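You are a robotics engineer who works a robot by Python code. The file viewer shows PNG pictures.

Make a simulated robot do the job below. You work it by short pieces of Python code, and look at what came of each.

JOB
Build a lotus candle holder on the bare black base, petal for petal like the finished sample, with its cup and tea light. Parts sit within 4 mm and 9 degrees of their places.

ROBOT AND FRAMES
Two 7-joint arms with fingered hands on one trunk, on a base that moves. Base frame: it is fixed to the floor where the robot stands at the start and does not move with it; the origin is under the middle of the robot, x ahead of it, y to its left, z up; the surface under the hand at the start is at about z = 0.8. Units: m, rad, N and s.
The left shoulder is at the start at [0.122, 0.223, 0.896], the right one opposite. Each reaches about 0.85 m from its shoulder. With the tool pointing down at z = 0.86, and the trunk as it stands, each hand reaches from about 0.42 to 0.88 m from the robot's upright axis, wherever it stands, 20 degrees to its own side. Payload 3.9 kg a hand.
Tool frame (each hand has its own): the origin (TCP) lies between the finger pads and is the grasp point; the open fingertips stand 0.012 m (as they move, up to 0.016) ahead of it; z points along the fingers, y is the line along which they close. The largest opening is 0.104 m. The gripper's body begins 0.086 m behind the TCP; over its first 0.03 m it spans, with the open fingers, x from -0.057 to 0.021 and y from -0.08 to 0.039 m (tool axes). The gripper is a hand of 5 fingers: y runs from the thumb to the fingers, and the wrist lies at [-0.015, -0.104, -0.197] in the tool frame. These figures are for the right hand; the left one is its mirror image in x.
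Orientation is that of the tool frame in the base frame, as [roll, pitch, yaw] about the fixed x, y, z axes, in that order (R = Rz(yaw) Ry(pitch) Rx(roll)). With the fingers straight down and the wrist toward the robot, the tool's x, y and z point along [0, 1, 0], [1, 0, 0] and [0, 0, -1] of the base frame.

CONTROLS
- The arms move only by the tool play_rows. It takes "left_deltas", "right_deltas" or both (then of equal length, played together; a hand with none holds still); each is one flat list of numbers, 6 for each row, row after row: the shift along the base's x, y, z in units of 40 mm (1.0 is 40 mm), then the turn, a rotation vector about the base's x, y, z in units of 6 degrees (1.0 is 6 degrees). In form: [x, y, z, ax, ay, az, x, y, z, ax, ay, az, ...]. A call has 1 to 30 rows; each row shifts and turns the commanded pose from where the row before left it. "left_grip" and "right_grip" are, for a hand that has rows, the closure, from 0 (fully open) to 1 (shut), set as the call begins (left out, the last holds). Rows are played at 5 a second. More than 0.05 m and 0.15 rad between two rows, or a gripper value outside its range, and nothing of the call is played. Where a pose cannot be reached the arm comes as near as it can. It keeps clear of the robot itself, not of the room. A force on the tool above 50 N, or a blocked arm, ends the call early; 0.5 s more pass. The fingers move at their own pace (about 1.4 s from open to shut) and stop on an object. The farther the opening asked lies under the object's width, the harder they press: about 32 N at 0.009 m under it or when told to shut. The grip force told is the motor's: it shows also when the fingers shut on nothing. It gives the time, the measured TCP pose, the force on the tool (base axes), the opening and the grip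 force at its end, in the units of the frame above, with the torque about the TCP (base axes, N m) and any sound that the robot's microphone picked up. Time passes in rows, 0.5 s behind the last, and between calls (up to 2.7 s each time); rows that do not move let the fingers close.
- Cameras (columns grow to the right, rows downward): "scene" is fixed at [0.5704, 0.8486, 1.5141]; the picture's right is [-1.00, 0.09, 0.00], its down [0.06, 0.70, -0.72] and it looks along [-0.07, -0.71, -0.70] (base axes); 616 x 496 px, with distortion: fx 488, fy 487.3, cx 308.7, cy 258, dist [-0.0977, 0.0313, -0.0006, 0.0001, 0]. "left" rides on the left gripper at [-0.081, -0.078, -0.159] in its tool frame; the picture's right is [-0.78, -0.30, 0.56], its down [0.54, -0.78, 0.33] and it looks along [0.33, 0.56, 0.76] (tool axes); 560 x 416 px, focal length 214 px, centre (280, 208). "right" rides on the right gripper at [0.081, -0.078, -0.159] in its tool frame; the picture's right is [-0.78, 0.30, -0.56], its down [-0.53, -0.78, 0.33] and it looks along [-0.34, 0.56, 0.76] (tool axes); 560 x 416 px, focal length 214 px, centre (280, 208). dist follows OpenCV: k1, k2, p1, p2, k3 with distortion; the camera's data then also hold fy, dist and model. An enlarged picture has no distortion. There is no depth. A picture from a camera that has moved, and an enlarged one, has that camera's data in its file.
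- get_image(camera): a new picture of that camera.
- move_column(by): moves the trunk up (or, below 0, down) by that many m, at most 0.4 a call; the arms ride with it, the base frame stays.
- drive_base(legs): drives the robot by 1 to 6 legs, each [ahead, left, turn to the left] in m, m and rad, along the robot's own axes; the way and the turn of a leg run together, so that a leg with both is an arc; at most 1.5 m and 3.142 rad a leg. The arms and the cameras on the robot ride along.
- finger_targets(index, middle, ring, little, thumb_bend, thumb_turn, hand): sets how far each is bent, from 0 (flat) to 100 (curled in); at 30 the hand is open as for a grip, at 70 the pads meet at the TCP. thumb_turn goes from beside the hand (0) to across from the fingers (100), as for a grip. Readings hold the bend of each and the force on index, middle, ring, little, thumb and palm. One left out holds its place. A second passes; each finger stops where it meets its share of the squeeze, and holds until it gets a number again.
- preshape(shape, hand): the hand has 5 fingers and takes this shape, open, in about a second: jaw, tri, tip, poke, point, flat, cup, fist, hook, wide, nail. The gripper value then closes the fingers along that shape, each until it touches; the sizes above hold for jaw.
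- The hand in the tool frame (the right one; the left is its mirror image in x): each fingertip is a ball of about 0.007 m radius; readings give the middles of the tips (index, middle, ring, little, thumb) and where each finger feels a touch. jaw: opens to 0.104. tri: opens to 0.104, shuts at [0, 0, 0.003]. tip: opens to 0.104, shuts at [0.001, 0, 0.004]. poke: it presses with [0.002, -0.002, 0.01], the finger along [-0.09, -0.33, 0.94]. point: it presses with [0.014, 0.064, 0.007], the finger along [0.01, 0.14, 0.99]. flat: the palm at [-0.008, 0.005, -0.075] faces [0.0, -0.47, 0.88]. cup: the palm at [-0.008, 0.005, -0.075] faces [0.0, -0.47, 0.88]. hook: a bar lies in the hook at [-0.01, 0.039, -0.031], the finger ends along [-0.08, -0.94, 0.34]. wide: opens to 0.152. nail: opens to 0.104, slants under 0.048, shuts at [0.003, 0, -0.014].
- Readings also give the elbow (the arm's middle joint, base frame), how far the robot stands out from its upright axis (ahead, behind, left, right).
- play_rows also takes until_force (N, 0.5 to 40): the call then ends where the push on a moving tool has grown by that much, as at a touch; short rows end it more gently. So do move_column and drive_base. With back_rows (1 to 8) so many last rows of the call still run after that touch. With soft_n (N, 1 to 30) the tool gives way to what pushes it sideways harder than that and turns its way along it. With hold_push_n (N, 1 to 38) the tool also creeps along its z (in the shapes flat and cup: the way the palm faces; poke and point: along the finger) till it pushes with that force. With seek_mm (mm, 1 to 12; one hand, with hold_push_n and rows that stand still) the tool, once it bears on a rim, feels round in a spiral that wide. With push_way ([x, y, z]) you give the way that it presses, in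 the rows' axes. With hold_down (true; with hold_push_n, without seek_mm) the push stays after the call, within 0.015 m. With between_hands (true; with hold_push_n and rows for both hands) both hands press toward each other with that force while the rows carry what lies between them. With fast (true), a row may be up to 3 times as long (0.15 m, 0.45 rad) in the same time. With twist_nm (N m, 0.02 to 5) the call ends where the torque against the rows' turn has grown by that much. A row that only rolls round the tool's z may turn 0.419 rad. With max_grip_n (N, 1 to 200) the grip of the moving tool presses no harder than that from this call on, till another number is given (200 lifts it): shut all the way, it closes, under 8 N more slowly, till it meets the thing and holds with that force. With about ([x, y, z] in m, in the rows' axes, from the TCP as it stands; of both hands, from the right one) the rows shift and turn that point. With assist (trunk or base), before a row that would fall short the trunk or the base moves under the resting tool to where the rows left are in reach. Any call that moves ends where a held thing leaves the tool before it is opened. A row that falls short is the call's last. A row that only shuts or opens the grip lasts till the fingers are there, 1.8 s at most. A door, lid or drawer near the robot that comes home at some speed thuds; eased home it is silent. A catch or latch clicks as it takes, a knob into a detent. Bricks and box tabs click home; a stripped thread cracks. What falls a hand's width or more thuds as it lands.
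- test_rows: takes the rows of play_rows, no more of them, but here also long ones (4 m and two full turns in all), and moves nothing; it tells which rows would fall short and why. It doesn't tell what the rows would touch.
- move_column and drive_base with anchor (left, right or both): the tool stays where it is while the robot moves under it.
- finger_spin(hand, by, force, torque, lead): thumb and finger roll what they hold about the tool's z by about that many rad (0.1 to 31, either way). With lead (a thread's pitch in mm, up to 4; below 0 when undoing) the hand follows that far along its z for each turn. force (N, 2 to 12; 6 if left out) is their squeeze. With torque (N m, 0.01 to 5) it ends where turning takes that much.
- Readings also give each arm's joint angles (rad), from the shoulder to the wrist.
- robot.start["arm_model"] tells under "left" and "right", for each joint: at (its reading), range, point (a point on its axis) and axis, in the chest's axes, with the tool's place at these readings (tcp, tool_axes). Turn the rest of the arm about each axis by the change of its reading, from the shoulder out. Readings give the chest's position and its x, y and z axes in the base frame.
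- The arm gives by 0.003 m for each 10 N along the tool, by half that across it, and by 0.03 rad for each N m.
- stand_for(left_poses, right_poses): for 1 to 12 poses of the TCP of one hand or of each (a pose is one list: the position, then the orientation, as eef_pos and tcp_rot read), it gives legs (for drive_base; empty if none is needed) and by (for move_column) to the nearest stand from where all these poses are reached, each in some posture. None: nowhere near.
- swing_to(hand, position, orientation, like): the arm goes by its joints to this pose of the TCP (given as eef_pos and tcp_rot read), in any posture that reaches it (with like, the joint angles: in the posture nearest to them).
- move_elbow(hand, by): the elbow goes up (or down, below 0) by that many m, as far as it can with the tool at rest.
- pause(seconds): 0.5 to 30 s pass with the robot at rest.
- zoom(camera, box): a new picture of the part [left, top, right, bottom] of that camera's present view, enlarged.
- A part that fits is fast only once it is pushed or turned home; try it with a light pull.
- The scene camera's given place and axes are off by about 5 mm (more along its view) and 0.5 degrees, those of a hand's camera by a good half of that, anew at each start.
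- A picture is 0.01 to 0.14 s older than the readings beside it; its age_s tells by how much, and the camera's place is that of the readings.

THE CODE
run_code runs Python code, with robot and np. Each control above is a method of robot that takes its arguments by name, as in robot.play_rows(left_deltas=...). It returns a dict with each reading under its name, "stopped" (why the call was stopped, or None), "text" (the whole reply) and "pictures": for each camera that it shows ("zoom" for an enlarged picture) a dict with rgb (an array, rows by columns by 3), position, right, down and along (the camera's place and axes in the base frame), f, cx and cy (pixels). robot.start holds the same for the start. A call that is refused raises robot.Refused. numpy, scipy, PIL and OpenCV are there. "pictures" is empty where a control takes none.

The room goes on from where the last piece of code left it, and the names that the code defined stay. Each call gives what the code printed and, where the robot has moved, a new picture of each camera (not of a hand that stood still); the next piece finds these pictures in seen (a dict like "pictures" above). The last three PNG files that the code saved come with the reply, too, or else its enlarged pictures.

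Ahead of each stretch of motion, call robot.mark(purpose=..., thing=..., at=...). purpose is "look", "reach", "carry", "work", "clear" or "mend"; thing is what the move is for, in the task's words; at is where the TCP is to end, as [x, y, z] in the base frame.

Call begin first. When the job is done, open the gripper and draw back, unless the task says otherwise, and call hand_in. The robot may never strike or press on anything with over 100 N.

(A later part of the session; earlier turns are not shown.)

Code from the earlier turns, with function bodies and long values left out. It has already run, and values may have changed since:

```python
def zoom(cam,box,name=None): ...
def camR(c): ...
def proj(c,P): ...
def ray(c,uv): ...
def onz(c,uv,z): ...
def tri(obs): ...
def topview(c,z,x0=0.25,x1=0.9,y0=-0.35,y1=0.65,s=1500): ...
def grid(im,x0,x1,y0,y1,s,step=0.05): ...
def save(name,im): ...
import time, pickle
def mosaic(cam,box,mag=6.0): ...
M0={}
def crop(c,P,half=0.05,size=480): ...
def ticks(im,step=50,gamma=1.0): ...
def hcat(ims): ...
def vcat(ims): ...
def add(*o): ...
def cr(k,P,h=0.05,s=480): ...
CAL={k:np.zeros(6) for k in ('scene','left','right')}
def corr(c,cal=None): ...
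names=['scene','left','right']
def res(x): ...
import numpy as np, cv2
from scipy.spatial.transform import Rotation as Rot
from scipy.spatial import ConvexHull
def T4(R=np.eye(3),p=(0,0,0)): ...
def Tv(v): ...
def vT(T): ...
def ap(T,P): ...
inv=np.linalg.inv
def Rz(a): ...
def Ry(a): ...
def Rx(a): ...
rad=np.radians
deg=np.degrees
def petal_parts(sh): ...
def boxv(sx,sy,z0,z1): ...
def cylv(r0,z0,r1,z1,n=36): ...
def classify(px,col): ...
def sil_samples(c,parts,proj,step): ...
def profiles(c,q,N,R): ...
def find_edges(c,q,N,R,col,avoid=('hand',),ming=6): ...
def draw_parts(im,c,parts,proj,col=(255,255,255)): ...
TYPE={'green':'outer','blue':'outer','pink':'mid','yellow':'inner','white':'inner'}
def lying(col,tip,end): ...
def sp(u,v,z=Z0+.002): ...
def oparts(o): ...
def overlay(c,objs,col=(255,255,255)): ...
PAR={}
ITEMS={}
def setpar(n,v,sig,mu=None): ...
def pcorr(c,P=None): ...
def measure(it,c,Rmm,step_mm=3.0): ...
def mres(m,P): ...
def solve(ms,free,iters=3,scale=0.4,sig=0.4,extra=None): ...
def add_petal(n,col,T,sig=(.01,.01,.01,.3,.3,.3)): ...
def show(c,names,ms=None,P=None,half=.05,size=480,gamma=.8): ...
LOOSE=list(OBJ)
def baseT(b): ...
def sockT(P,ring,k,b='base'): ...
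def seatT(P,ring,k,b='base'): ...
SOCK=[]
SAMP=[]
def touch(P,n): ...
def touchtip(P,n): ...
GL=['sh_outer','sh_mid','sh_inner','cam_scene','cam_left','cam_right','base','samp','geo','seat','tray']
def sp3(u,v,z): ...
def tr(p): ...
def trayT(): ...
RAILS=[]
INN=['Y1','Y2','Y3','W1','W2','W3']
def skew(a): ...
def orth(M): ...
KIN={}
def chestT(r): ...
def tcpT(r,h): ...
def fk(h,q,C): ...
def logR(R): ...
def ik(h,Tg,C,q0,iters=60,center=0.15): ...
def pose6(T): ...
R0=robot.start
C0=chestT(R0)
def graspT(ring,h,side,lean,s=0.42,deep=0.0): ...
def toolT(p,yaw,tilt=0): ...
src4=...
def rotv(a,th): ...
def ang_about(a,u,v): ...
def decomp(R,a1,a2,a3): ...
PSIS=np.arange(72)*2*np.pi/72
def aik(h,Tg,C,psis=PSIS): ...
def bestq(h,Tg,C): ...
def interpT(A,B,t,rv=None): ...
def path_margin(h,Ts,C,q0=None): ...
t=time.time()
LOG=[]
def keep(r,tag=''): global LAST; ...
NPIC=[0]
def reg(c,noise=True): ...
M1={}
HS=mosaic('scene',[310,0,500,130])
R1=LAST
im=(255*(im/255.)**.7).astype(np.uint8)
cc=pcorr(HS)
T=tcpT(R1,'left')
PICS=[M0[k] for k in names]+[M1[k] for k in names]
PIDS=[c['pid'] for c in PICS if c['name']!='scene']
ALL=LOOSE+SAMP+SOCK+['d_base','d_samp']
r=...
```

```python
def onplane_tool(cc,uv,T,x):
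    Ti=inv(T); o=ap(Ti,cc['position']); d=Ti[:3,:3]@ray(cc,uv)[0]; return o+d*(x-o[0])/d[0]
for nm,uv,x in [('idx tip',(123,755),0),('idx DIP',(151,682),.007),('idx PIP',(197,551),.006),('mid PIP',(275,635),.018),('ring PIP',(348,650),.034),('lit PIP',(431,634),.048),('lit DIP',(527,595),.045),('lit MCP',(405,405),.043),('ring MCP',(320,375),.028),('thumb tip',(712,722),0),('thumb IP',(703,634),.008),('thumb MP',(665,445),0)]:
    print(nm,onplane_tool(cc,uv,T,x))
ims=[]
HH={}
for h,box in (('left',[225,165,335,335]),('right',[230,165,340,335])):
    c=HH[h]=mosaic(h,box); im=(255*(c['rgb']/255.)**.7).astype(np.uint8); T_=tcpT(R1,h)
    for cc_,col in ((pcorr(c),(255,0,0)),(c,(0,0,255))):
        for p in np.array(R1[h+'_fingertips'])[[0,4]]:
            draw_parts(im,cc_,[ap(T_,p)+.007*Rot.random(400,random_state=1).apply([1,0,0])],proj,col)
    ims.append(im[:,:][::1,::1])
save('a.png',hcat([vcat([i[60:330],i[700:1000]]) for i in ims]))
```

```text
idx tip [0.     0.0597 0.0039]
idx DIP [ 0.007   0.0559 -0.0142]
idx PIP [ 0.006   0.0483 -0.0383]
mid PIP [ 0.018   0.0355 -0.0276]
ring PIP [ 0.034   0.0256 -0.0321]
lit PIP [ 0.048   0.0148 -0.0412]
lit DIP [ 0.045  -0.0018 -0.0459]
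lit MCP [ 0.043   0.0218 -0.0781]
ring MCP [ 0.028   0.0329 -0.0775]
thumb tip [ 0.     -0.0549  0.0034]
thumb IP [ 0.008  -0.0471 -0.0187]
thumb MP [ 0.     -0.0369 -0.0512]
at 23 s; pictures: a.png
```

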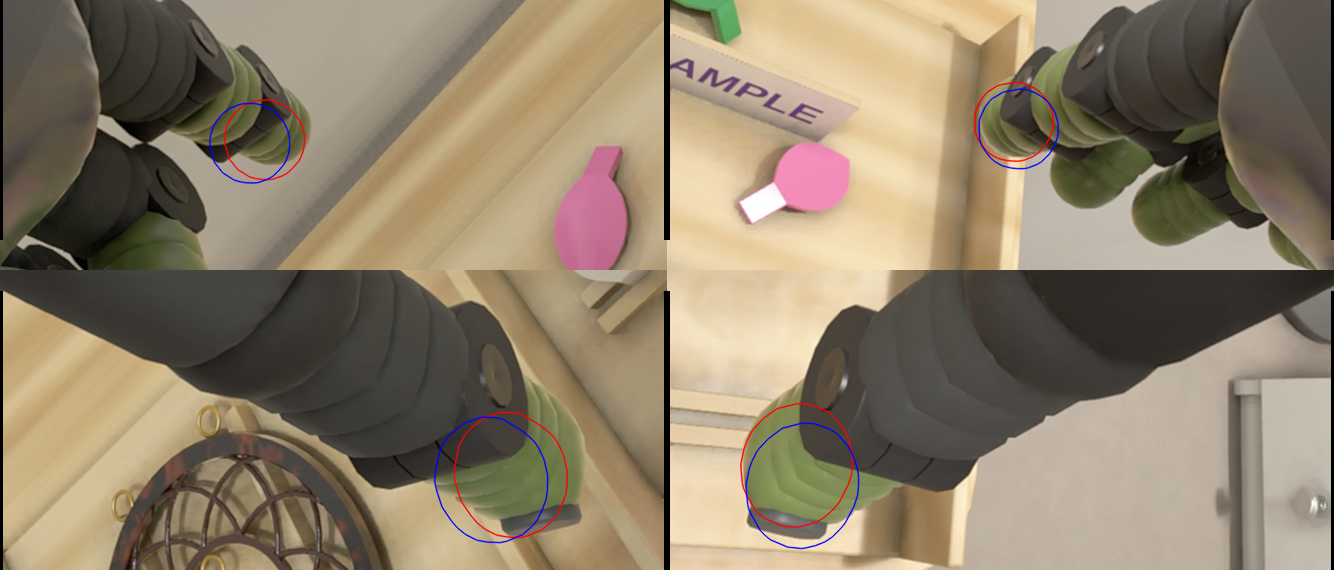

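```python
src5=r'''
from scipy.spatial import cKDTree
def seg(a,b,ra,rb,n):
    t=np.linspace(0,1,n)[:,None]; return np.c_[np.array(a)*(1-t)+np.array(b)*t,ra*(1-t)+rb*t]
def hand_spheres(h,gap):
    yi=gap/2+.007; yt=-gap/2-.0075
    mi=np.array([0,.036,-.078]); ti=np.array([0,yi,.003]); pi_=mi*.52+ti*.48+[0,.004,0]; di=mi*.21+ti*.79+[0,.003,0]
    mt=np.array([0,-.032,-.085]); tt=np.array([0,yt,.003]); pt=mt*.6+tt*.4; dt=mt*.24+tt*.76+[0,-.002,0]
    S=[seg(ti,di,.007,.0085,4),seg(tt,dt,.008,.0095,4),seg(di,pi_,.0085,.010,4),seg(pi_,mi,.010,.011,5),seg(dt,pt,.0095,.012,4),seg(pt,mt,.012,.017,4)]
    for m,p,d,t in [((.013,.036,-.08),(.012,.033,-.028),(.011,.009,-.029),(.01,-.003,-.043)),((.028,.031,-.08),(.028,.023,-.032),(.027,0,-.036),(.025,-.008,-.051)),((.044,.02,-.08),(.043,.012,-.041),(.04,-.004,-.046),(.036,-.009,-.055))]:
        S+=[seg(m,p,.01,.0095,5),seg(p,d,.0095,.008,3),seg(d,t,.008,.007,2)]
    for x in (-.003,.017,.037): S.append(seg((x,.018,-.098),(x*.6+.006,-.06,-.14),.022,.03,5))
    S.append(seg((.015,-.06,-.14),(.015,-.104,-.197),.04,.055,3)); S.append(np.array([[-.081,-.078,-.159,.03]]))
    S=np.vstack(S)
    if h=='right': S[:,0]*=-1
    return S
def cloud(V,step=.002):
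    hl=ConvexHull(V,qhull_options='QJ'); out=[V]
    for a,b,c in V[hl.simplices]:
        e=sorted([(np.linalg.norm(b-c),0),(np.linalg.norm(a-c),1),(np.linalg.norm(a-b),2)])
        a,b,c=np.roll([a,b,c],-e[0][1],0); n=int(e[2][0]/step)+1
        for s in np.linspace(0,1,n+1)[1:]:
            m=int(e[0][0]*s/step)+2; t=np.linspace(0,1,m)[:,None]; out.append(a+s*((b-a)*(1-t)+(c-a)*t))
    P=np.vstack(out); _,i=np.unique(np.round(P/(step*.7)).astype(int),axis=0,return_index=True); return P[i]
OBST={}
def set_obst(n,parts,step=.002): OBST[n]=cKDTree(np.vstack([cloud(p,step) for p in parts]))
def clear(S,T,skip=(),only=None,floor=True):
    P=ap(T,S[:,:3]); best=((P[:,2]-S[:,3]).min()-PAR['tray'][0],'tray') if floor else (1,'')
    for n,tr_ in OBST.items():
        if n in skip or (only is not None and n not in only): continue
        if (np.linalg.norm(np.maximum(0,np.maximum(tr_.mins-P,P-tr_.maxes)),axis=1)-S[:,3]).min()>min(best[0],.05): continue
        d=(tr_.query(P)[0]-S[:,3]).min()
        if d<best[0]: best=(d,n)
    return best
'''
open('lib5.py','w').write(src5); exec(src5)
def build_obst():
    for n in LOOSE+['cup','tea']: set_obst(n,ITEMS[n]['fn'](PAR))
    set_obst('sample',sum([ITEMS[n]['fn'](PAR) for n in SAMP+['d_samp']],[])+[cylv(.022,.03,.022,.085)+PAR['samp'][:3]],.003)
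    set_obst('base',sum([ITEMS[n]['fn'](PAR) for n in SOCK+['d_base']],[])+[cylv(r_,0,r_,z)+PAR['base'][:3] for r_,z in ((.056,.027),(.037,.037),(.004,.048))])
    set_obst('rails',sum([ITEMS[n]['fn'](PAR) for n in RAILS],[]),.003)
    set_obst('walls',[ap(trayT(),boxv(.49,.010,0,.046)+[.128,sy*.3875,0]) for sy in (-1,1)],.003)
    a,b=np.array([.7275,.005]),np.array([.761,-.12])
    set_obst('sign',[ap(T4(Rz(rad(15.4)),np.r_[(a+b)/2+[.002,0],PAR['tray']]),boxv(.006,.132,0,.051))])
m2=[m for m in (measure(ITEMS[n],c,2) for n in ('cup','tea') for c in PICS) if m]; solve(m2,['cup','tea'],3,extra=[])
build_obst()
LY=[n for n in LOOSE if n not in INN]
def PT(n): return ITEMS[n]['T'](PAR)
def ringof(n): return TYPE[ITEMS[n]['col']]
def gapof(n): return 2*PAR['sh_'+ringof(n)][10]
for n in LY:
    s=n+' '
    for h in ('left','right'):
        for side in (1,-1):
            s+='\n    %5s %2d '%(h,side)
            for lean in ((10,20,30,40) if ringof(n)=='outer' else (25,35,45,55)):
                T=PT(n)@graspT(ringof(n),h,side,rad(lean)); d,w=clear(hand_spheres(h,gapof(n)+.012),T,skip=(n,),floor=False)
                s+=' %d:%5.1f %-6s'%(lean,d*1000,w) if d<.008 else ' %d:    ok      '%lean
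    if s.count('ok')<16: print(s)
```

```text
P1 
     left  1  25: -4.4 sample 35: -7.1 sample 45: -9.1 sample 55: -9.2 sample
     left -1  25: -5.0 sample 35: -5.6 sample 45: -9.3 sample 55:-12.2 sample
    right  1  25: -2.8 P2     35: -7.1 sample 45: -9.1 sample 55: -9.2 sample
    right -1  25: -1.8 sample 35: -5.6 sample 45: -9.3 sample 55:-12.2 sample
P2 
     left  1  25:-11.4 sample 35:  7.8 Y1     45:  3.9 Y1     55:  1.8 Y1    
     left -1  25: -9.8 sample 35:  2.1 sample 45:  1.0 Y1     55: -0.7 Y1    
    right  1  25:-18.7 sample 35: -8.8 sample 45:  3.9 Y1     55:  1.8 Y1    
    right -1  25:-20.0 sample 35: -7.8 sample 45:  1.0 Y1     55: -0.7 Y1    
P4 
     left  1  25: -8.3 walls  35: -9.2 walls  45: -7.8 walls  55: -7.3 walls 
     left -1  25: -8.3 walls  35: -7.6 walls  45: -8.1 walls  55: -7.3 walls 
    right  1  25: -9.4 Y3     35: -9.2 walls  45: -7.8 walls  55: -7.3 walls 
    right -1  25: -8.2 walls  35: -6.6 walls  45: -5.7 walls  55: -7.0 walls 
P5 
     left  1  25:  0.6 rails  35:  0.7 rails  45:  0.8 rails  55:  1.0 rails 
     left -1  25:  1.4 rails  35:  1.6 rails  45:  1.7 rails  55:  1.8 rails 
    right  1  25:  0.6 rails  35:  0.7 rails  45:  0.8 rails  55:  1.0 rails 
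    right -1  25:  1.4 rails  35:  1.6 rails  45:  1.7 rails  55:  1.8 rails 
P6 
     left  1  25: -7.6 sign   35: -8.8 sign   45: -8.4 sign   55: -8.7 sign  
     left -1  25: -7.5 sign   35: -8.8 sign   45: -9.8 sign   55: -9.4 sign  
    right  1  25: -6.9 sign   35: -7.8 sign   45: -8.4 sign   55: -8.7 sign  
    right -1  25: -7.5 sign   35: -8.8 sign   45: -9.8 sign   55: -9.4 sign  
G1 
     left  1  10:  3.3 Y2     20:    ok       30:    ok       40:    ok      
     left -1  10:  5.0 Y1     20:    ok       30:    ok       40:    ok      
    right  1  10:  2.6 P2     20:    ok       30:    ok       40:    ok      
    right -1  10:  0.3 sample 20:    ok       30:    ok       40:    ok      
G2 
     left  1  10:  2.7 rails  20:  2.7 rails  30:  2.7 rails  40:  2.7 rails 
     left -1  10:  1.3 rails  20:  1.3 rails  30:  1.3 rails  40:  1.2 rails 
    right  1  10:  2.7 rails  20:  2.7 rails  30:  2.7 rails  40:  2.7 rails 
    right -1  10:  1.3 rails  20:  1.3 rails  30:  1.3 rails  40:  1.2 rails 
G3 
     left  1  10:    ok       20:    ok       30:    ok       40:    ok      
     left -1  10: -1.2 sample 20:    ok       30:    ok       40:    ok      
    right  1  10:    ok       20:    ok       30:    ok       40:    ok      
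    right -1  10:  3.2 sample 20:  4.0 sample 30:    ok       40:    ok      
B2 
     left  1  10: -1.0 rails  20: -0.9 rails  30: -0.8 rails  40: -0.8 rails 
     left -1  10:  0.1 rails  20:  0.1 rails  30:  0.2 rails  40:  0.2 rails 
    right  1  10: -1.0 rails  20: -0.9 rails  30: -0.8 rails  40: -0.8 rails 
    right -1  10:  0.1 rails  20:  0.1 rails  30:  0.2 rails  40:  0.2 rails 
B3 
     left  1  10: -5.1 B2     20: -5.0 B2     30: -4.9 B2     40: -4.9 B2    
     left -1  10: -4.0 B2     20: -4.0 B2     30: -3.9 B2     40: -3.9 B2    
    right  1  10: -5.1 B2     20: -5.0 B2     30: -4.9 B2     40: -4.9 B2    
    right -1  10: -4.0 B2     20: -4.0 B2     30: -3.9 B2     40: -3.9 B2
at 23 s; pictures: none, as the robot has not moved
```

```python
a,b=np.array([.7275,.005]),np.array([.761,-.12])
setpar('sign',np.r_[(a+b)/2+[.002,0],rad(15.4),.006,.132,.051],[.005,.005,.05,.003,.005,.005])
ITEMS['sign']=dict(name='sign',col=None,deps=['sign'],fn=lambda P:[ap(T4(Rz(P['sign'][2]),np.r_[P['sign'][:2],P['tray']]),boxv(P['sign'][3],P['sign'][4],0,P['sign'][5]))])
setpar('wall',[.3875,.3875,.010,.046],.005)
for sy,i in ((1,0),(-1,1)):
    ITEMS['wall%d'%i]=dict(name='wall%d'%i,col=None,deps=['wall'],fn=lambda P,sy=sy,i=i:[ap(trayT(),boxv(.49,P['wall'][2],0,P['wall'][3])+[.128,sy*P['wall'][i],0])])
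def showbox(c,names_,P,half,size):
    k=crop(pcorr(c),P,half,size); im=(255*(k['rgb']/255.)**.7).astype(np.uint8)
    for n in names_:
        for V in ITEMS[n]['fn'](PAR):
            if len(V)==8:
                uv=proj(k,V)
                for i,j in [(0,1),(0,2),(1,3),(2,3),(4,5),(4,6),(5,7),(6,7),(0,4),(1,5),(2,6),(3,7)]:
                    cv2.line(im,tuple((uv[i]*16).astype(int)),tuple((uv[j]*16).astype(int)),(0,255,255),1,cv2.LINE_AA,4)
    return im
save('a.png',vcat([hcat([showbox(M1['left'],['wall0']+RAILS,[.37,.44,.83],.09,520),showbox(M0['scene'],['wall0']+RAILS,[.33,.44,.83],.09,520),showbox(M0['left'],['wall0']+RAILS,[.37,.44,.83],.09,520)]),
  hcat([showbox(M1['right'],['sign'],[.74,-.08,.83],.08,520),showbox(M1['scene'],['sign'],[.74,-.08,.83],.08,520),showbox(M1['left'],['sign'],[.74,-.08,.83],.08,520)])]))
```

```text
at 23 s; pictures: a.png
```

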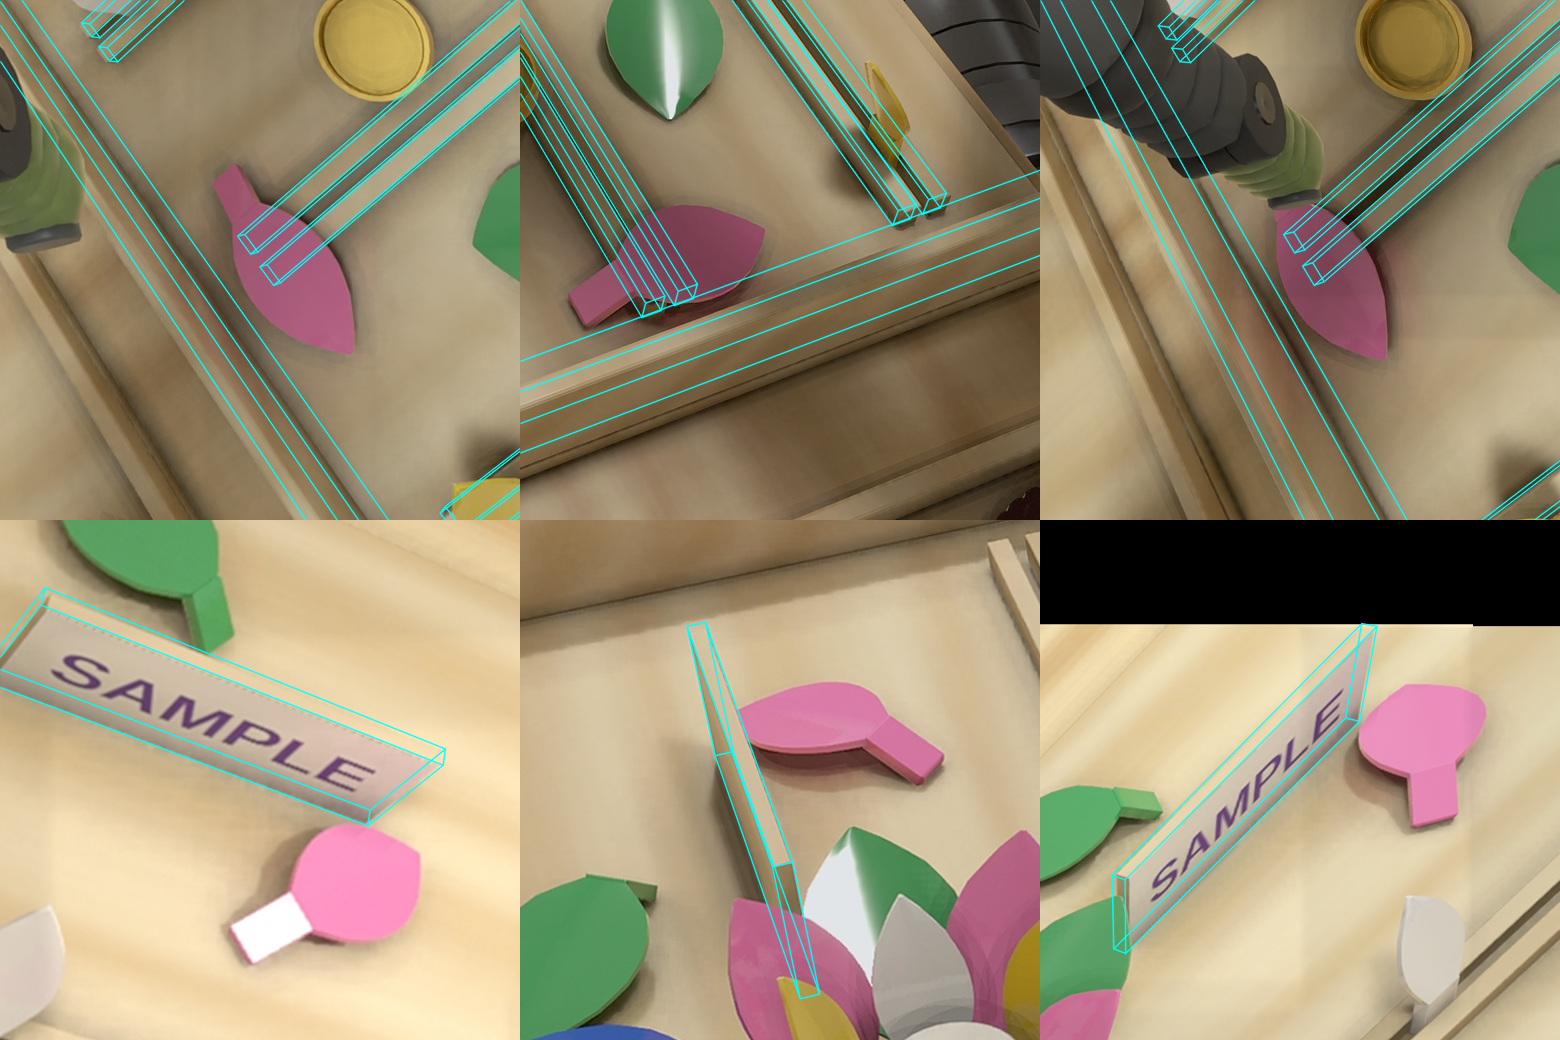

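```python
from scipy.signal import find_peaks
TT=trayT()
for c in (M0['scene'],M0['left'],M1['left']):
    cc=pcorr(c); ys=np.arange(.30,.47,.0002); xs=np.linspace(-.06,.0,40) if c['name']=='left' else np.linspace(.06,.12,40)
    G=np.stack(np.meshgrid(xs,ys,indexing='ij'),-1); P=ap(TT,np.dstack([G,np.zeros(G.shape[:2])]).reshape(-1,3))
    uv=proj(cc,P).astype(np.float32).reshape(40,-1,2); pr=np.median(cv2.remap(c['rgb'],uv[...,0],uv[...,1],cv2.INTER_LINEAR).astype(float),0)
    g=np.linalg.norm(pr[4:]-pr[:-4],axis=1); pk=find_peaks(g,height=5,distance=8)[0]
    print(c['name'],ap(inv(TT),cc['position']),[(round(float(ys[p+2]),4),int(g[p]),int(pr[p+4].sum()-pr[p].sum())) for p in pk])
for n in ('P4','B1','P6','G3'):
    V=ap(inv(TT),np.vstack(ITEMS[n]['fn'](PAR))); print(n,V.min(0),V.max(0))
```

```text
scene [0.3408 0.6926 0.6991] [(0.369, 45, 78), (0.3756, 18, 31), (0.3774, 53, -93), (0.3942, 5, -9), (0.3972, 51, -86), (0.3992, 12, -21), (0.4012, 41, -70), (0.403, 23, 40), (0.4046, 17, 30), (0.4084, 11, 20), (0.4102, 7, 13), (0.412, 5, 8), (0.444, 5, -8), (0.448, 12, -19), (0.4496, 27, 47), (0.4546, 5, 9), (0.4564, 50, -87), (0.4584, 6, -10), (0.461, 56, -95), (0.463, 65, 113), (0.465, 13, 23)]
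left [-0.0222  0.1801  0.3872] [(0.3806, 5, -8), (0.3848, 12, -20), (0.3866, 6, -11), (0.3884, 25, -43), (0.3904, 16, 27), (0.3926, 8, 14), (0.416, 10, 17), (0.4178, 6, -12), (0.4252, 43, -74), (0.4416, 9, -16), (0.4444, 17, -29), (0.4476, 14, 24), (0.4502, 35, -56), (0.452, 18, -31), (0.4538, 39, -64)]
left [-0.0223  0.1802  0.5859] [(0.3838, 5, -9), (0.3862, 6, -10), (0.3892, 38, -67), (0.3932, 5, 9), (0.406, 32, 56), (0.4082, 8, -13), (0.4148, 33, -57), (0.4418, 7, -12), (0.444, 7, -12), (0.447, 11, -18), (0.4498, 11, 19), (0.4532, 13, 21), (0.4592, 16, 27), (0.4674, 88, -150)]
P4 [-0.0049  0.3312  0.0001] [0.0729 0.3705 0.017 ]
B1 [ 0.2995  0.3033 -0.0001] [0.3534 0.3744 0.0187]
P6 [ 0.2021 -0.3085 -0.    ] [ 0.2623 -0.2469  0.0146]
G3 [ 0.3019 -0.2307 -0.0002] [ 0.3579 -0.1616  0.0186]
at 23 s; pictures: none, as the robot has not moved
```

```python
PAR['wall']=np.array([.3933,.3933,.008,.044])
set_obst('walls',ITEMS['wall0']['fn'](PAR)+ITEMS['wall1']['fn'](PAR),.003)
for Rmm in (2.5,1.5):
    m2=[m for m in (measure(ITEMS['sign'],c,Rmm) for c in PICS) if m]; print(solve(m2,['sign'],3,extra=[])[:2],PAR['sign'])
set_obst('sign',ITEMS['sign']['fn'](PAR))
C1_=chestT(LAST)
def stance(dx,dy,th,C=None):
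    return T4(Rz(th),(dx,dy,0))@(C1_ if C is None else C)
def up(T,d): T=T.copy(); T[2,3]+=d; return T
def carry_path(A,B,turn=0,zs=.96,n=None):
    "yaw about the vertical (turn adds full turns) blended with the tilt change"
    ya=np.arctan2(A[1,1],A[0,1]); yb=np.arctan2(B[1,1],B[0,1]); dy=(yb-ya+np.pi)%(2*np.pi)-np.pi+turn*2*np.pi
    Ra=Rz(-ya)@A[:3,:3]; Rb=Rz(-yb)@B[:3,:3]; rv=logR(Rb@Ra.T); n=n or max(4,int(abs(dy)/.3)+1)
    out=[A]
    for t in np.linspace(0,1,n+1):
        p=A[:3,3]*(1-t)+B[:3,3]*t; p[2]=zs if 0<t<1 else p[2]+.04
        out.append(T4(Rz(ya+dy*t)@Rot.from_rotvec(rv*t).as_matrix()@Ra,p))
    return out+[B],dy
def options(n,C,leans,hands=('left','right'),thr=.1):
    ring=ringof(n); res=[]
    for h in hands:
        for side in (1,-1):
            for lean in leans:
                G=graspT(ring,h,side,rad(lean)); A=PT(n)@G
                if bestq(h,A,C)[1]<thr: continue
                for k in range(6):
                    B=seatT(PAR,ring,k)@G
                    if bestq(h,B,C)[1]<thr: continue
                    P,dy=carry_path(A,B); m=path_margin(h,P,C)
                    if m<thr and abs(dy)>2:
                        P,dy=carry_path(A,B,-np.sign(dy)); m=path_margin(h,P,C)
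                    if m>=thr: res.append((h,side,lean,k,round(m,2),int(deg(dy))))
    return res
t=time.time()
for st in [(0,0,0),(.08,0,0)]:
    C=stance(*st); print('stance',st)
    for n in ['G1','G2','G3','B1','B2','B3']:
        o=options(n,C,(22,)); print(' ',n,' '.join('%s%+d k%d m%.2f y%d;'%(h[0],s,k,m,dy) for h,s,l,k,m,dy in o))
print(time.time()-t)
```

```text
(np.float64(0.11308571997151239), 569) [ 0.7465 -0.0581  0.2698  0.0057  0.129   0.0495]
(np.float64(0.09038160924256508), 560) [ 0.7465 -0.0581  0.2697  0.0057  0.1289  0.0494]
stance (0, 0, 0)
  G1 l+1 k0 m0.32 y119; l+1 k1 m0.21 y179; l+1 k2 m0.42 y-120; l+1 k3 m0.48 y-60; l+1 k4 m0.31 y0; l+1 k5 m0.41 y59;
  G2 l+1 k0 m0.18 y-66; l+1 k1 m0.21 y-6; l+1 k2 m0.28 y53; l+1 k3 m0.28 y113; l+1 k4 m0.17 y-186; l+1 k5 m0.19 y-126; l-1 k0 m0.33 y-66; l-1 k1 m0.16 y-6; l-1 k4 m0.33 y-186; l-1 k5 m0.33 y-126;
  G3 
  B1 
  B2 r-1 k0 m0.10 y8; r-1 k1 m0.22 y68; r-1 k2 m0.22 y128; r-1 k3 m0.11 y-171; r-1 k4 m0.13 y-111;
  B3 r+1 k0 m0.64 y95; r+1 k1 m0.25 y155; r+1 k4 m0.32 y-24; r+1 k5 m0.64 y35;
stance (0.08, 0, 0)
  G1 l+1 k0 m0.34 y119; l+1 k1 m0.26 y179; l+1 k2 m0.46 y-120; l+1 k3 m0.19 y-60; l+1 k5 m0.26 y59; l-1 k0 m0.15 y-240; l-1 k2 m0.15 y-120; l-1 k3 m0.17 y-60; l-1 k4 m0.17 y0; l-1 k5 m0.10 y59;
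  G2 l+1 k0 m0.24 y-66; l+1 k1 m0.25 y-6; l+1 k2 m0.29 y53; l+1 k3 m0.18 y113; l+1 k5 m0.19 y-126; l-1 k4 m0.13 y-186; l-1 k5 m0.11 y-126;
  G3 
  B1 l+1 k0 m0.33 y58; l+1 k1 m0.21 y118; l+1 k2 m0.18 y178; l+1 k3 m0.16 y-121; l+1 k5 m0.32 y-1;
  B2 l-1 k0 m0.30 y8; l-1 k2 m0.20 y128; l-1 k3 m0.32 y-171; l-1 k4 m0.32 y-111; l-1 k5 m0.32 y-51; r+1 k0 m0.57 y8; r+1 k1 m0.40 y68; r+1 k2 m0.14 y128; r+1 k4 m0.19 y-111; r+1 k5 m0.39 y-51; r-1 k1 m0.27 y68; r-1 k2 m0.25 y128; r-1 k3 m0.21 y-171; r-1 k4 m0.21 y-111;
  B3 r+1 k0 m0.72 y95; r+1 k1 m0.40 y155; r+1 k2 m0.14 y215; r+1 k4 m0.25 y-24; r+1 k5 m0.39 y35;
2.062329053878784
at 23 s; pictures: none, as the robot has not moved
```

```python
sc=robot.get_image(camera='scene')['pictures']['scene']; sc['name']='scene'
z=robot.zoom(camera='scene',box=[330,40,616,420])['pictures']['zoom']; z['name']='scene'; cc=pcorr(z)
im=(255*(z['rgb']/255.)**.55).astype(np.uint8); im=cv2.resize(im,None,fx=1.6,fy=1.6)
def poly(P,col):
    uv=(proj(cc,P)*1.6).astype(np.int32); cv2.polylines(im,[uv],False,col,1,cv2.LINE_AA)
for x,col in ((0,(255,0,0)),(.1,(0,255,0)),(.2,(0,255,255))):
    poly([[x,0,zz] for zz in (0,1.2)],col)
    for zz in (0,.2,.4,.6,.8,1.0):
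        poly([[x,-.1,zz],[x,.1,zz]],col); uv=(proj(cc,[x,.1,zz])[0]*1.6).astype(int); cv2.putText(im,'%.1f'%zz,tuple(uv),0,.4,col,1)
z2=robot.zoom(camera='right',box=[0,280,330,416])['pictures']['zoom']; z2['name']='right'
save('a.png',hcat([im,(255*(z2['rgb']/255.)**.55).astype(np.uint8)]))
c2=pcorr(seen['right']|{'name':'right'})
print('table edge',ap(inv(TT),onz(c2,[(100,327),(270,331)],.8)),'base front',onz(c2,[(75,328),(140,350),(150,380)],.25))
```

```text
table edge [[-0.1329 -0.0073 -0.012 ]
 [-0.1238 -0.4051 -0.012 ]] base front [[ 0.2294  0.1226  0.25  ]
 [ 0.2268 -0.118   0.25  ]
 [ 0.1492 -0.2098  0.25  ]]
at 25 s; pictures: a.png
```

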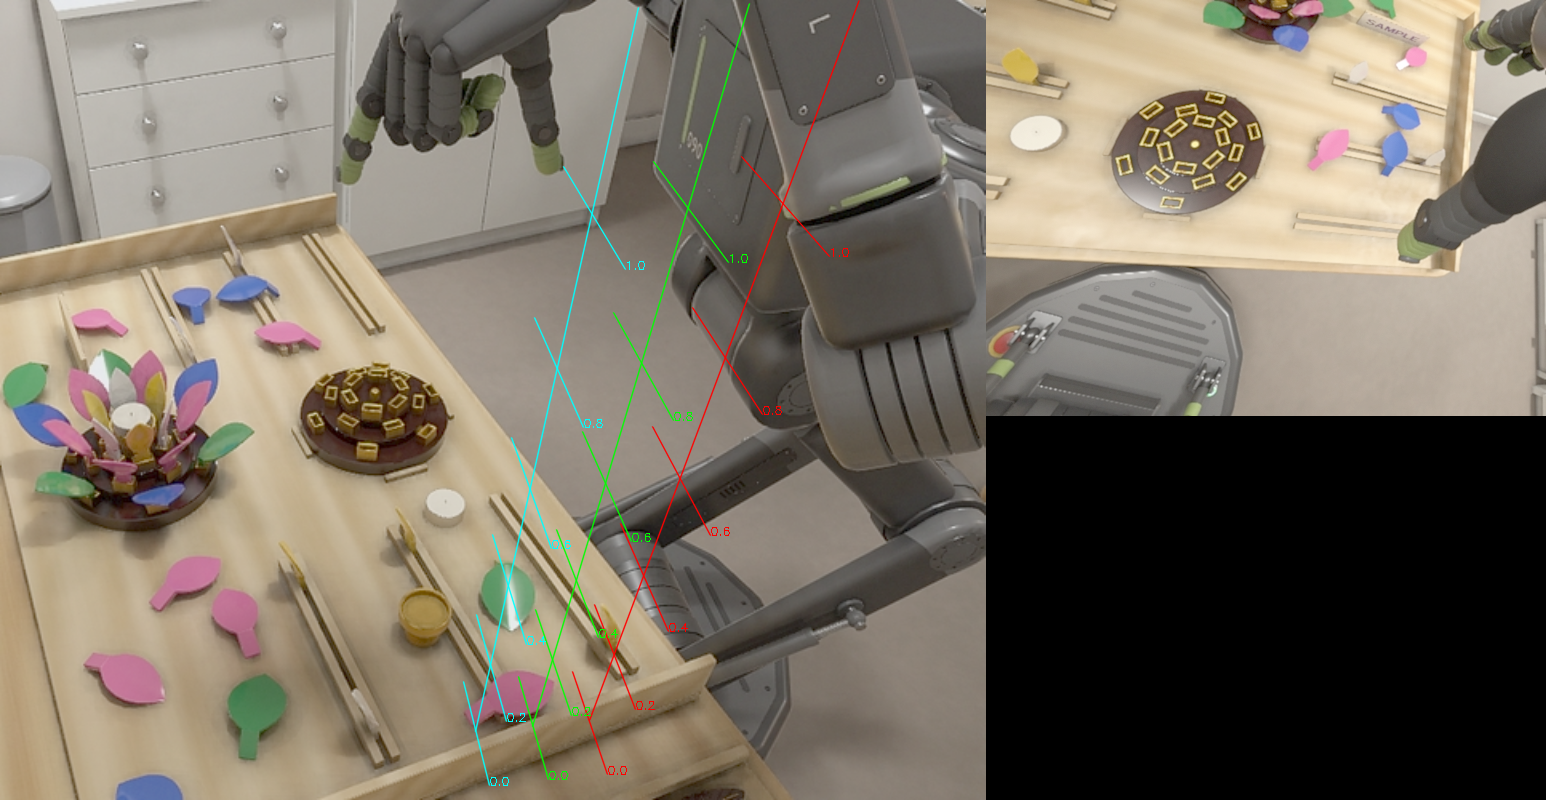

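```python
import itertools
def assign(opts,groups):
    "best least margin over socket choices"
    best=None
    for par in (0,1):
        tot=[];mn=9
        for names_,ks in groups(par):
            b=None
            for perm in itertools.permutations(ks):
                ch=[]
                for n,k in zip(names_,perm):
                    o=[x for x in opts[n] if x[3]==k]
                    ch.append(max(o,key=lambda x:min(x[4],.35)-abs(x[5])/1200) if o else None)
                sc=sum((min(x[4],.35)-abs(x[5])/1200) if x else -1 for x in ch)
                if b is None or sc>b[0]: b=(sc,list(zip(names_,ch)))
            tot.append(b)
        sc=sum(b[0] for b in tot)
        if best is None or sc>best[0]: best=(sc,par,sum([b[1] for b in tot],[]))
    return best
grp=lambda par:[(['G1','G2','G3'],[par,par+2,par+4]),(['B1','B2','B3'],[1-par,3-par,5-par])]
t=time.time(); res_=[]
for dx in (.06,.10,.14):
    for dy in (-.06,0,.06,.12):
        for th in (0,15,30):
            C=stance(dx,dy,rad(th))
            opts={n:options(n,C,(22,),thr=.12) for n in ['G1','G2','G3','B1','B2','B3']}
            res_.append((assign(opts,grp),(dx,dy,th)))
res_.sort(key=lambda x:-x[0][0])
for b,st in res_[:8]: print(st,round(b[0],2),' '.join('%s:%s'%(n,'%s%+d k%d m%.2f y%d'%(x[0][0],x[1],x[3],x[4],x[5]) if x else None) for n,x in b[2]))
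print(time.time()-t)
```

```text
(0.1, 0.06, 15) 1.6 G1:l+1 k4 m0.26 y0 G2:l+1 k2 m0.43 y53 G3:r-1 k0 m0.36 y-55 B1:l+1 k5 m0.26 y-1 B2:r+1 k1 m0.61 y68 B3:r-1 k3 m0.25 y-84
(0.1, 0.12, 15) 1.59 G1:l+1 k4 m0.35 y0 G2:l+1 k2 m0.48 y53 G3:r-1 k0 m0.36 y-55 B1:l+1 k3 m0.31 y-121 B2:r+1 k1 m0.51 y68 B3:r-1 k5 m0.16 y35
(0.1, 0, 15) 1.59 G1:l+1 k5 m0.39 y59 G2:l+1 k3 m0.33 y113 G3:r-1 k1 m0.30 y4 B1:l+1 k0 m0.25 y58 B2:r+1 k2 m0.44 y128 B3:r-1 k4 m0.33 y-24
(0.06, 0.12, 15) 1.54 G1:l+1 k4 m0.43 y0 G2:l+1 k2 m0.42 y53 G3:r-1 k0 m0.36 y-55 B1:l+1 k3 m0.42 y-121 B2:r-1 k5 m0.15 y-51 B3:r+1 k1 m0.61 y155
(0.14, 0, 30) 1.51 G1:l+1 k4 m0.20 y0 G2:l+1 k2 m0.34 y53 G3:r-1 k0 m0.31 y-55 B1:l+1 k3 m0.37 y-121 B2:r+1 k1 m0.32 y68 B3:r-1 k5 m0.27 y35
(0.14, 0, 15) 1.49 G1:l-1 k4 m0.21 y0 G2:l+1 k2 m0.36 y53 G3:r-1 k0 m0.23 y-55 B1:l+1 k5 m0.32 y-1 B2:r+1 k1 m0.55 y68 B3:r-1 k3 m0.25 y-84
(0.14, 0.06, 0) 1.42 G1:l-1 k3 m0.22 y-60 G2:l+1 k1 m0.28 y-6 G3:l-1 k5 m0.48 y-115 B1:l+1 k0 m0.30 y58 B2:r+1 k2 m0.34 y128 B3:r-1 k4 m0.26 y-24
(0.14, 0.06, 15) 1.4 G1:l-1 k4 m0.21 y0 G2:l+1 k2 m0.40 y53 G3:r-1 k0 m0.33 y-55 B1:l+1 k5 m0.21 y-1 B2:r+1 k3 m0.38 y188 B3:r+1 k1 m0.33 y155
68.1534833908081
at 25 s; pictures: none, as the robot has not moved
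```

```python
def flatT(side,spin=0,s=.68,tilt=None):
    "pinch on the blade's faces; side=+1: index outside"
    sh=PAR['sh_inner']; a=sh[3]; d=np.array([np.sin(a),0,np.cos(a)]); n=np.array([np.cos(a),0,-np.sin(a)])
    c=np.array([0,0,sh[2]])+s*sh[4]*d-2*sh[5]*s*(1-s)*n
    z=-d; y=side*n; R=np.c_[np.cross(y,z),y,z]@Ry(spin)
    return T4(R,c-R[:,2]*.0035)
def options_in(n,C,thr=.1):
    res=[]
    for h in ('left','right'):
        for side in (1,-1):
            G=flatT(side); A=PT(n)@G
            if bestq(h,A,C)[1]<thr: continue
            for k in range(6):
                B=seatT(PAR,'inner',k)@G
                if bestq(h,B,C)[1]<thr: continue
                P,dy=carry_path(A,B,zs=1.0); m=path_margin(h,P,C)
                if m<thr and abs(dy)>2:
                    P,dy=carry_path(A,B,-np.sign(dy),zs=1.0); m=path_margin(h,P,C)
                if m>=thr: res.append((h,side,0,k,round(m,2),int(deg(dy))))
    return res
for st in [(.1,.06,15),(.07,.09,15),(.04,.06,15)]:
    C=stance(st[0],st[1],rad(st[2])); print('stance',st)
    for n in ['G1','G2','G3','B1','B2','B3']:
        o=options(n,C,(22,),thr=.15); print(' ',n,' '.join('%s%+dk%d:%d'%(h[0],s,k,m*100) for h,s,l,k,m,dy in o))
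    for n in ['P1','P2','P3','P4','P5','P6']:
        o=options(n,C,(38,),thr=.15); print(' ',n,' '.join('%s%+dk%d:%d'%(h[0],s,k,m*100) for h,s,l,k,m,dy in o))
    for n in INN:
        o=options_in(n,C,thr=.15); print(' ',n,' '.join('%s%+dk%d:%d'%(h[0],s,k,m*100) for h,s,l,k,m,dy in o))
```

```text
stance (0.1, 0.06, 15)
  G1 l+1k1:21 l+1k2:51 l+1k3:32 l+1k4:26 l+1k5:26 l-1k0:19 l-1k1:19 l-1k2:19 l-1k4:17
  G2 l+1k1:21 l+1k2:43 l+1k3:30 l+1k4:26 l+1k5:23
  G3 r-1k0:36 r-1k1:21 r-1k3:24 r-1k4:23 r-1k5:28
  B1 l+1k1:21 l+1k2:23 l+1k3:28 l+1k4:27 l+1k5:26
  B2 r+1k0:33 r+1k1:61 r+1k2:55 r+1k3:39 r-1k0:22 r-1k1:21 r-1k3:17 r-1k4:17 r-1k5:22
  B3 r+1k0:33 r+1k1:48 r+1k2:45 r-1k0:17 r-1k1:15 r-1k3:25 r-1k4:27 r-1k5:20
  P1 l+1k2:54 l+1k3:41 l+1k4:18 l-1k0:22 l-1k3:19 r+1k0:25 r+1k2:18 r+1k3:23 r+1k4:19 r-1k2:28 r-1k3:60 r-1k4:28 r-1k5:16
  P2 l+1k2:42 l+1k3:31 l+1k4:18 r+1k0:26 r+1k1:57 r+1k2:17 r+1k3:28 r+1k4:19
  P3 l-1k0:22 l-1k4:65 l-1k5:40
  P4 l+1k2:33 l+1k3:23
  P5 r+1k0:25 r+1k1:42 r+1k2:36 r+1k3:28 r-1k0:17 r-1k2:21 r-1k3:27 r-1k4:27 r-1k5:25
  P6 r+1k0:26 r+1k1:62 r+1k2:36 r+1k3:18
  Y1 l+1k0:54 l+1k1:49 l+1k2:46 l+1k3:47 l+1k4:49 l+1k5:53 r+1k0:34 r+1k1:34 r+1k2:34 r+1k3:34 r+1k4:32 r+1k5:31
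  Y2 l+1k0:36 l+1k1:36 l+1k2:36 l+1k3:36 l+1k4:36 l+1k5:36 l-1k1:18 r+1k0:36 r+1k1:40 r+1k2:40 r+1k3:38 r+1k4:32 r+1k5:31
  Y3 l-1k0:18 l-1k1:22
  W1 l+1k0:54 l+1k1:49 l+1k2:46 l+1k3:45 l+1k4:49 l+1k5:53
  W2 r+1k0:36 r+1k1:41 r+1k2:42 r+1k3:38 r+1k4:32 r+1k5:31
  W3 r+1k0:33 r+1k1:37 r+1k2:35 r+1k3:35 r+1k4:20 r+1k5:26
stance (0.07, 0.09, 15)
  G1 l+1k2:48 l+1k3:43 l+1k4:40 l+1k5:20 r+1k0:19 r+1k1:19 r+1k2:19 r+1k3:18
  G2 l+1k2:44 l+1k3:36 l+1k4:28 l+1k5:16
  G3 r-1k0:36 r-1k1:18 r-1k3:31 r-1k4:19 r-1k5:26
  B1 l+1k2:20 l+1k3:40 l+1k4:42 l+1k5:20
  B2 r+1k0:39 r+1k1:56 r+1k2:45 r+1k3:34 r-1k0:21 r-1k1:18 r-1k5:17
  B3 r+1k0:39 r+1k1:59 r+1k2:16 r-1k3:17 r-1k4:17 r-1k5:15
  P1 l+1k2:50 l+1k3:55 l+1k4:33 r+1k0:30 r+1k2:24 r+1k3:30 r+1k4:16 r-1k2:37 r-1k3:54 r-1k4:25
  P2 l+1k2:50 l+1k3:44 l+1k4:33 r+1k0:32 r+1k1:54 r+1k2:24 r+1k3:30 r+1k4:16
  P3 l-1k0:37 l-1k4:53 l-1k5:54
  P4 l+1k2:34 l+1k3:28 l+1k4:22 l-1k0:15 l-1k4:19 l-1k5:19 r-1k2:25 r-1k3:25 r-1k4:25 r-1k5:18
  P5 r+1k0:32 r+1k1:51 r+1k2:33 r+1k3:26 r-1k2:22 r-1k3:23 r-1k4:24 r-1k5:23
  P6 
  Y1 l+1k0:45 l+1k1:41 l+1k2:38 l+1k3:36 l+1k4:38 l+1k5:42 r+1k0:38 r+1k1:43 r+1k2:43 r+1k3:38 r+1k4:33 r+1k5:33
  Y2 l+1k0:45 l+1k1:41 l+1k2:38 l+1k3:36 l+1k4:38 l+1k5:42 r+1k0:38 r+1k1:43 r+1k2:43 r+1k3:38 r+1k4:33 r+1k5:33
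  Y3 l-1k1:26
  W1 l+1k0:45 l+1k1:41 l+1k2:38 l+1k3:36 l+1k4:38 l+1k5:42
  W2 r+1k0:38 r+1k1:43 r+1k2:43 r+1k3:38 r+1k4:33 r+1k5:33
  W3 r+1k0:38 r+1k1:42 r+1k2:41 r+1k3:38 r+1k4:18 r+1k5:32
stance (0.04, 0.06, 15)
  G1 l+1k2:43 l+1k3:55 l+1k4:46 l+1k5:28
  G2 l+1k2:39 l+1k3:39 l+1k4:18 l+1k5:23 l-1k0:26 l-1k1:17 l-1k4:17 l-1k5:26
  G3 
  B1 
  B2 r+1k0:51 r+1k1:55 r+1k2:48 r+1k3:33 r+1k5:18 r-1k0:22 r-1k1:22 r-1k4:15 r-1k5:18
  B3 r+1k0:54 r+1k1:72 r+1k2:28 r+1k3:18 r+1k5:18
  P1 l+1k2:44 l+1k3:65 l+1k4:37 r+1k0:24 r+1k2:15 r+1k3:23 r+1k4:24 r-1k2:51 r-1k3:49 r-1k4:17
  P2 l+1k2:44 l+1k3:54 l+1k4:37 l+1k5:19 r+1k0:46 r+1k1:53 r+1k2:17 r+1k3:26 r+1k4:31
  P3 l-1k0:41 l-1k1:16 l-1k4:54 l-1k5:63
  P4 l+1k2:50 l+1k3:43 l+1k4:32 l-1k0:26 l-1k1:16 l-1k4:27 l-1k5:25 r-1k2:18 r-1k3:18 r-1k4:18
  P5 r+1k0:46 r+1k1:54 r+1k2:27 r+1k3:23 r-1k0:25 r-1k2:21 r-1k3:22 r-1k4:19 r-1k5:25
  P6 
  Y1 l+1k0:51 l+1k1:45 l+1k2:43 l+1k3:42 l+1k4:43 l+1k5:48 r+1k0:30 r+1k1:30 r+1k2:30 r+1k3:30 r+1k4:30 r+1k5:30
  Y2 l+1k0:51 l+1k1:45 l+1k2:43 l+1k3:42 l+1k4:43 l+1k5:48 r+1k0:44 r+1k1:44 r+1k2:44 r+1k3:44 r+1k4:44 r+1k5:44
  Y3 l-1k1:19
  W1 l+1k0:51 l+1k1:45 l+1k2:43 l+1k3:42 l+1k4:43 l+1k5:48
  W2 r+1k0:54 r+1k1:59 r+1k2:60 r+1k3:42 r+1k4:44 r+1k5:49
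  W3 r+1k0:54 r+1k1:56 r+1k2:54 r+1k3:54 r+1k4:21 r+1k5:46
at 25 s; pictures: none, as the robot has not moved
```

```python
robot.mark(purpose='reach',thing='green petal',at=[0.436,0.495,1.239])
r=keep(robot.drive_base(legs=[[0.105,0.047,0.262]]),'drive')
for k in ('robot x, y, heading','chest position','chest axes','left_eef_pos','left_tcp_rot','right_eef_pos','right_tcp_rot','stands out'): print(k,r[k])
```

```text
STOPPED drive stopped in leg 1: the robot was blocked (the scanner: something stands in the base's way); the commanded pose is now the measured one
robot x, y, heading [0.0445, 0.028, 0.121]
chest position [0.0408, 0.0259, 1.1332]
chest axes [[0.9893, 0.1245, -0.0755], [-0.125, 0.9922, -0.0013], [0.0748, 0.0107, 0.9971]]
left_eef_pos [0.4409, 0.4109, 1.2388]
left_tcp_rot [3.142, 0.001, 1.696]
right_eef_pos [0.4854, 0.0322, 1.2433]
right_tcp_rot [-3.141, 0.0, 1.698]
stands out [0.51, 0.394, 0.566, 0.4]
at 29 s; pictures: scene, right, left
```

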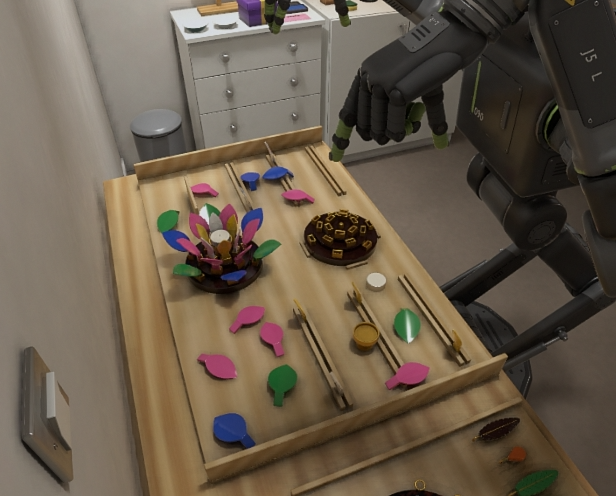

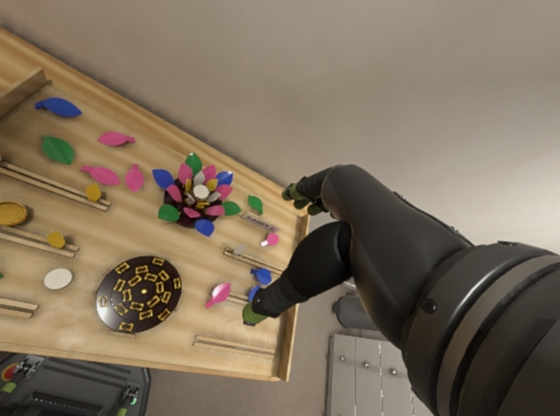

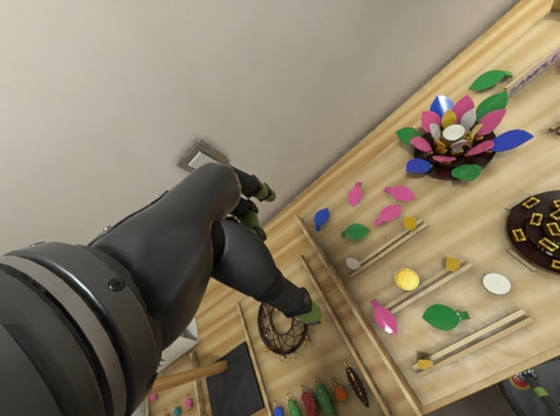

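```python
def chest_at(x,y,th,d):
    p=rad(max(0,23.6-(23.6-4.3)*d/.2))
    return T4(Rz(th),(x,y,0))@T4(Ry(p),(-.032+.293*np.sin(p),-.002,.641+d+.293*np.cos(p)))
X_,Y_,TH_=LAST['robot x, y, heading']
print(vT(inv(chest_at(X_,Y_,TH_,.2))@chestT(LAST)),ap(inv(TT),[X_,Y_,0]))
def table(C,thr=.15,names_=None):
    for n in names_ or LOOSE:
        o=options_in(n,C,thr) if n in INN else options(n,C,(22,) if ringof(n)=='outer' else (38,),thr=thr)
        print(' ',n,' '.join('%s%+dk%d:%d'%(h[0],s,k,m*100) for h,s,l,k,m,dy in o))
for d in (.2,.12,.06):
    print('d',d); table(chest_at(X_,Y_,TH_,d),names_=LY)
```

```text
[ 0.0061  0.0004  0.0005 -0.0016  0.0005  0.0042] [-0.3853  0.0459 -0.812 ]
d 0.2
  P1 l+1k1:15 l+1k2:48 l+1k3:49 l+1k4:20 l-1k0:24 l-1k1:28 l-1k2:17 l-1k3:16
  P2 l+1k0:16 l+1k1:15 l+1k2:48 l+1k3:40 l+1k4:20 l+1k5:32 r+1k0:22 r+1k1:22 r+1k4:22 r+1k5:22
  P3 l-1k0:24 l-1k1:31 l-1k2:17 l-1k4:63 l-1k5:47
  P4 l+1k2:49 l+1k3:37 l+1k4:17 l+1k5:26 l-1k1:17 l-1k2:17 l-1k3:19 l-1k4:19 l-1k5:19
  P5 r+1k0:63 r+1k1:52 r+1k2:16 r+1k4:28 r+1k5:30 r-1k0:24 r-1k1:21 r-1k2:18 r-1k3:21
  P6 
  G1 l+1k0:28 l+1k1:25 l+1k2:46 l+1k3:41 l+1k4:28 l+1k5:43 l-1k1:15 l-1k2:15 l-1k3:15
  G2 l+1k0:27 l+1k1:25 l+1k2:34 l+1k3:34 l+1k4:16 l+1k5:24 l-1k0:23 l-1k4:23 l-1k5:23
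  G3 
  B1 l+1k0:28 l+1k1:23 l+1k2:18 l+1k3:38 l+1k5:45
  B2 r+1k0:50 r+1k1:57 r+1k2:30 r+1k3:23 r+1k4:17 r+1k5:35 r-1k0:24 r-1k1:24 r-1k2:21 r-1k3:19 r-1k4:19 r-1k5:20
  B3 r+1k0:71 r+1k1:59 r+1k2:21 r+1k3:23 r+1k4:32 r+1k5:35
d 0.12
  P1 l+1k2:41 l+1k3:33 l-1k1:26 l-1k2:15 r-1k2:28 r-1k3:28
  P2 l+1k0:16 l+1k2:41 l+1k3:31 l+1k5:32 r+1k0:31 r+1k1:31 r+1k4:31 r+1k5:17
  P3 l-1k1:32 l-1k2:15 l-1k4:46 l-1k5:32
  P4 l+1k2:24 l+1k3:30
  P5 l-1k1:30 l-1k3:25 l-1k4:30 l-1k5:30 r+1k0:48 r+1k1:46 r+1k4:23 r+1k5:17 r-1k0:20 r-1k3:17
  P6 
  G1 l+1k0:28 l+1k1:22 l+1k2:37 l+1k3:33 l+1k4:17 l+1k5:45
  G2 l+1k0:16 l+1k1:20 l+1k2:27 l+1k3:27 l+1k4:17 l+1k5:17
  G3 
  B1 l+1k0:28 l+1k1:18 l+1k2:37 l+1k3:31 l+1k4:17 l+1k5:42
  B2 r+1k0:48 r+1k1:53 r+1k2:33 r+1k3:22 r+1k5:23 r-1k0:18 r-1k1:18 r-1k2:18 r-1k5:18
  B3 r+1k0:56 r+1k1:61 r+1k2:17 r+1k3:23 r+1k4:26 r+1k5:23
d 0.06
  P1 l+1k2:27 l+1k3:26 r-1k2:35 r-1k3:35
  P2 l+1k2:27 l+1k3:26 l+1k5:27 r+1k0:33 r+1k1:30 r+1k4:24
  P3 l+1k2:20 l+1k3:18 l-1k1:18 l-1k4:36 l-1k5:26
  P4 l+1k3:21
  P5 l-1k1:18 l-1k3:17 l-1k4:35 l-1k5:26 r+1k0:42 r+1k1:35 r+1k4:17
  P6 r+1k0:39 r+1k1:39 r+1k4:18
  G1 l+1k0:17 l+1k2:30 l+1k3:28 l+1k5:34
  G2 
  G3 
  B1 l+1k0:17 l+1k2:30 l+1k3:28 l+1k5:32
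  B2 r+1k0:38 r+1k1:45 r+1k2:30 r+1k4:17 r+1k5:20
  B3 r+1k0:37 r+1k1:37 r+1k2:18 r+1k5:20
at 29 s; pictures: none, as the robot has not moved
```

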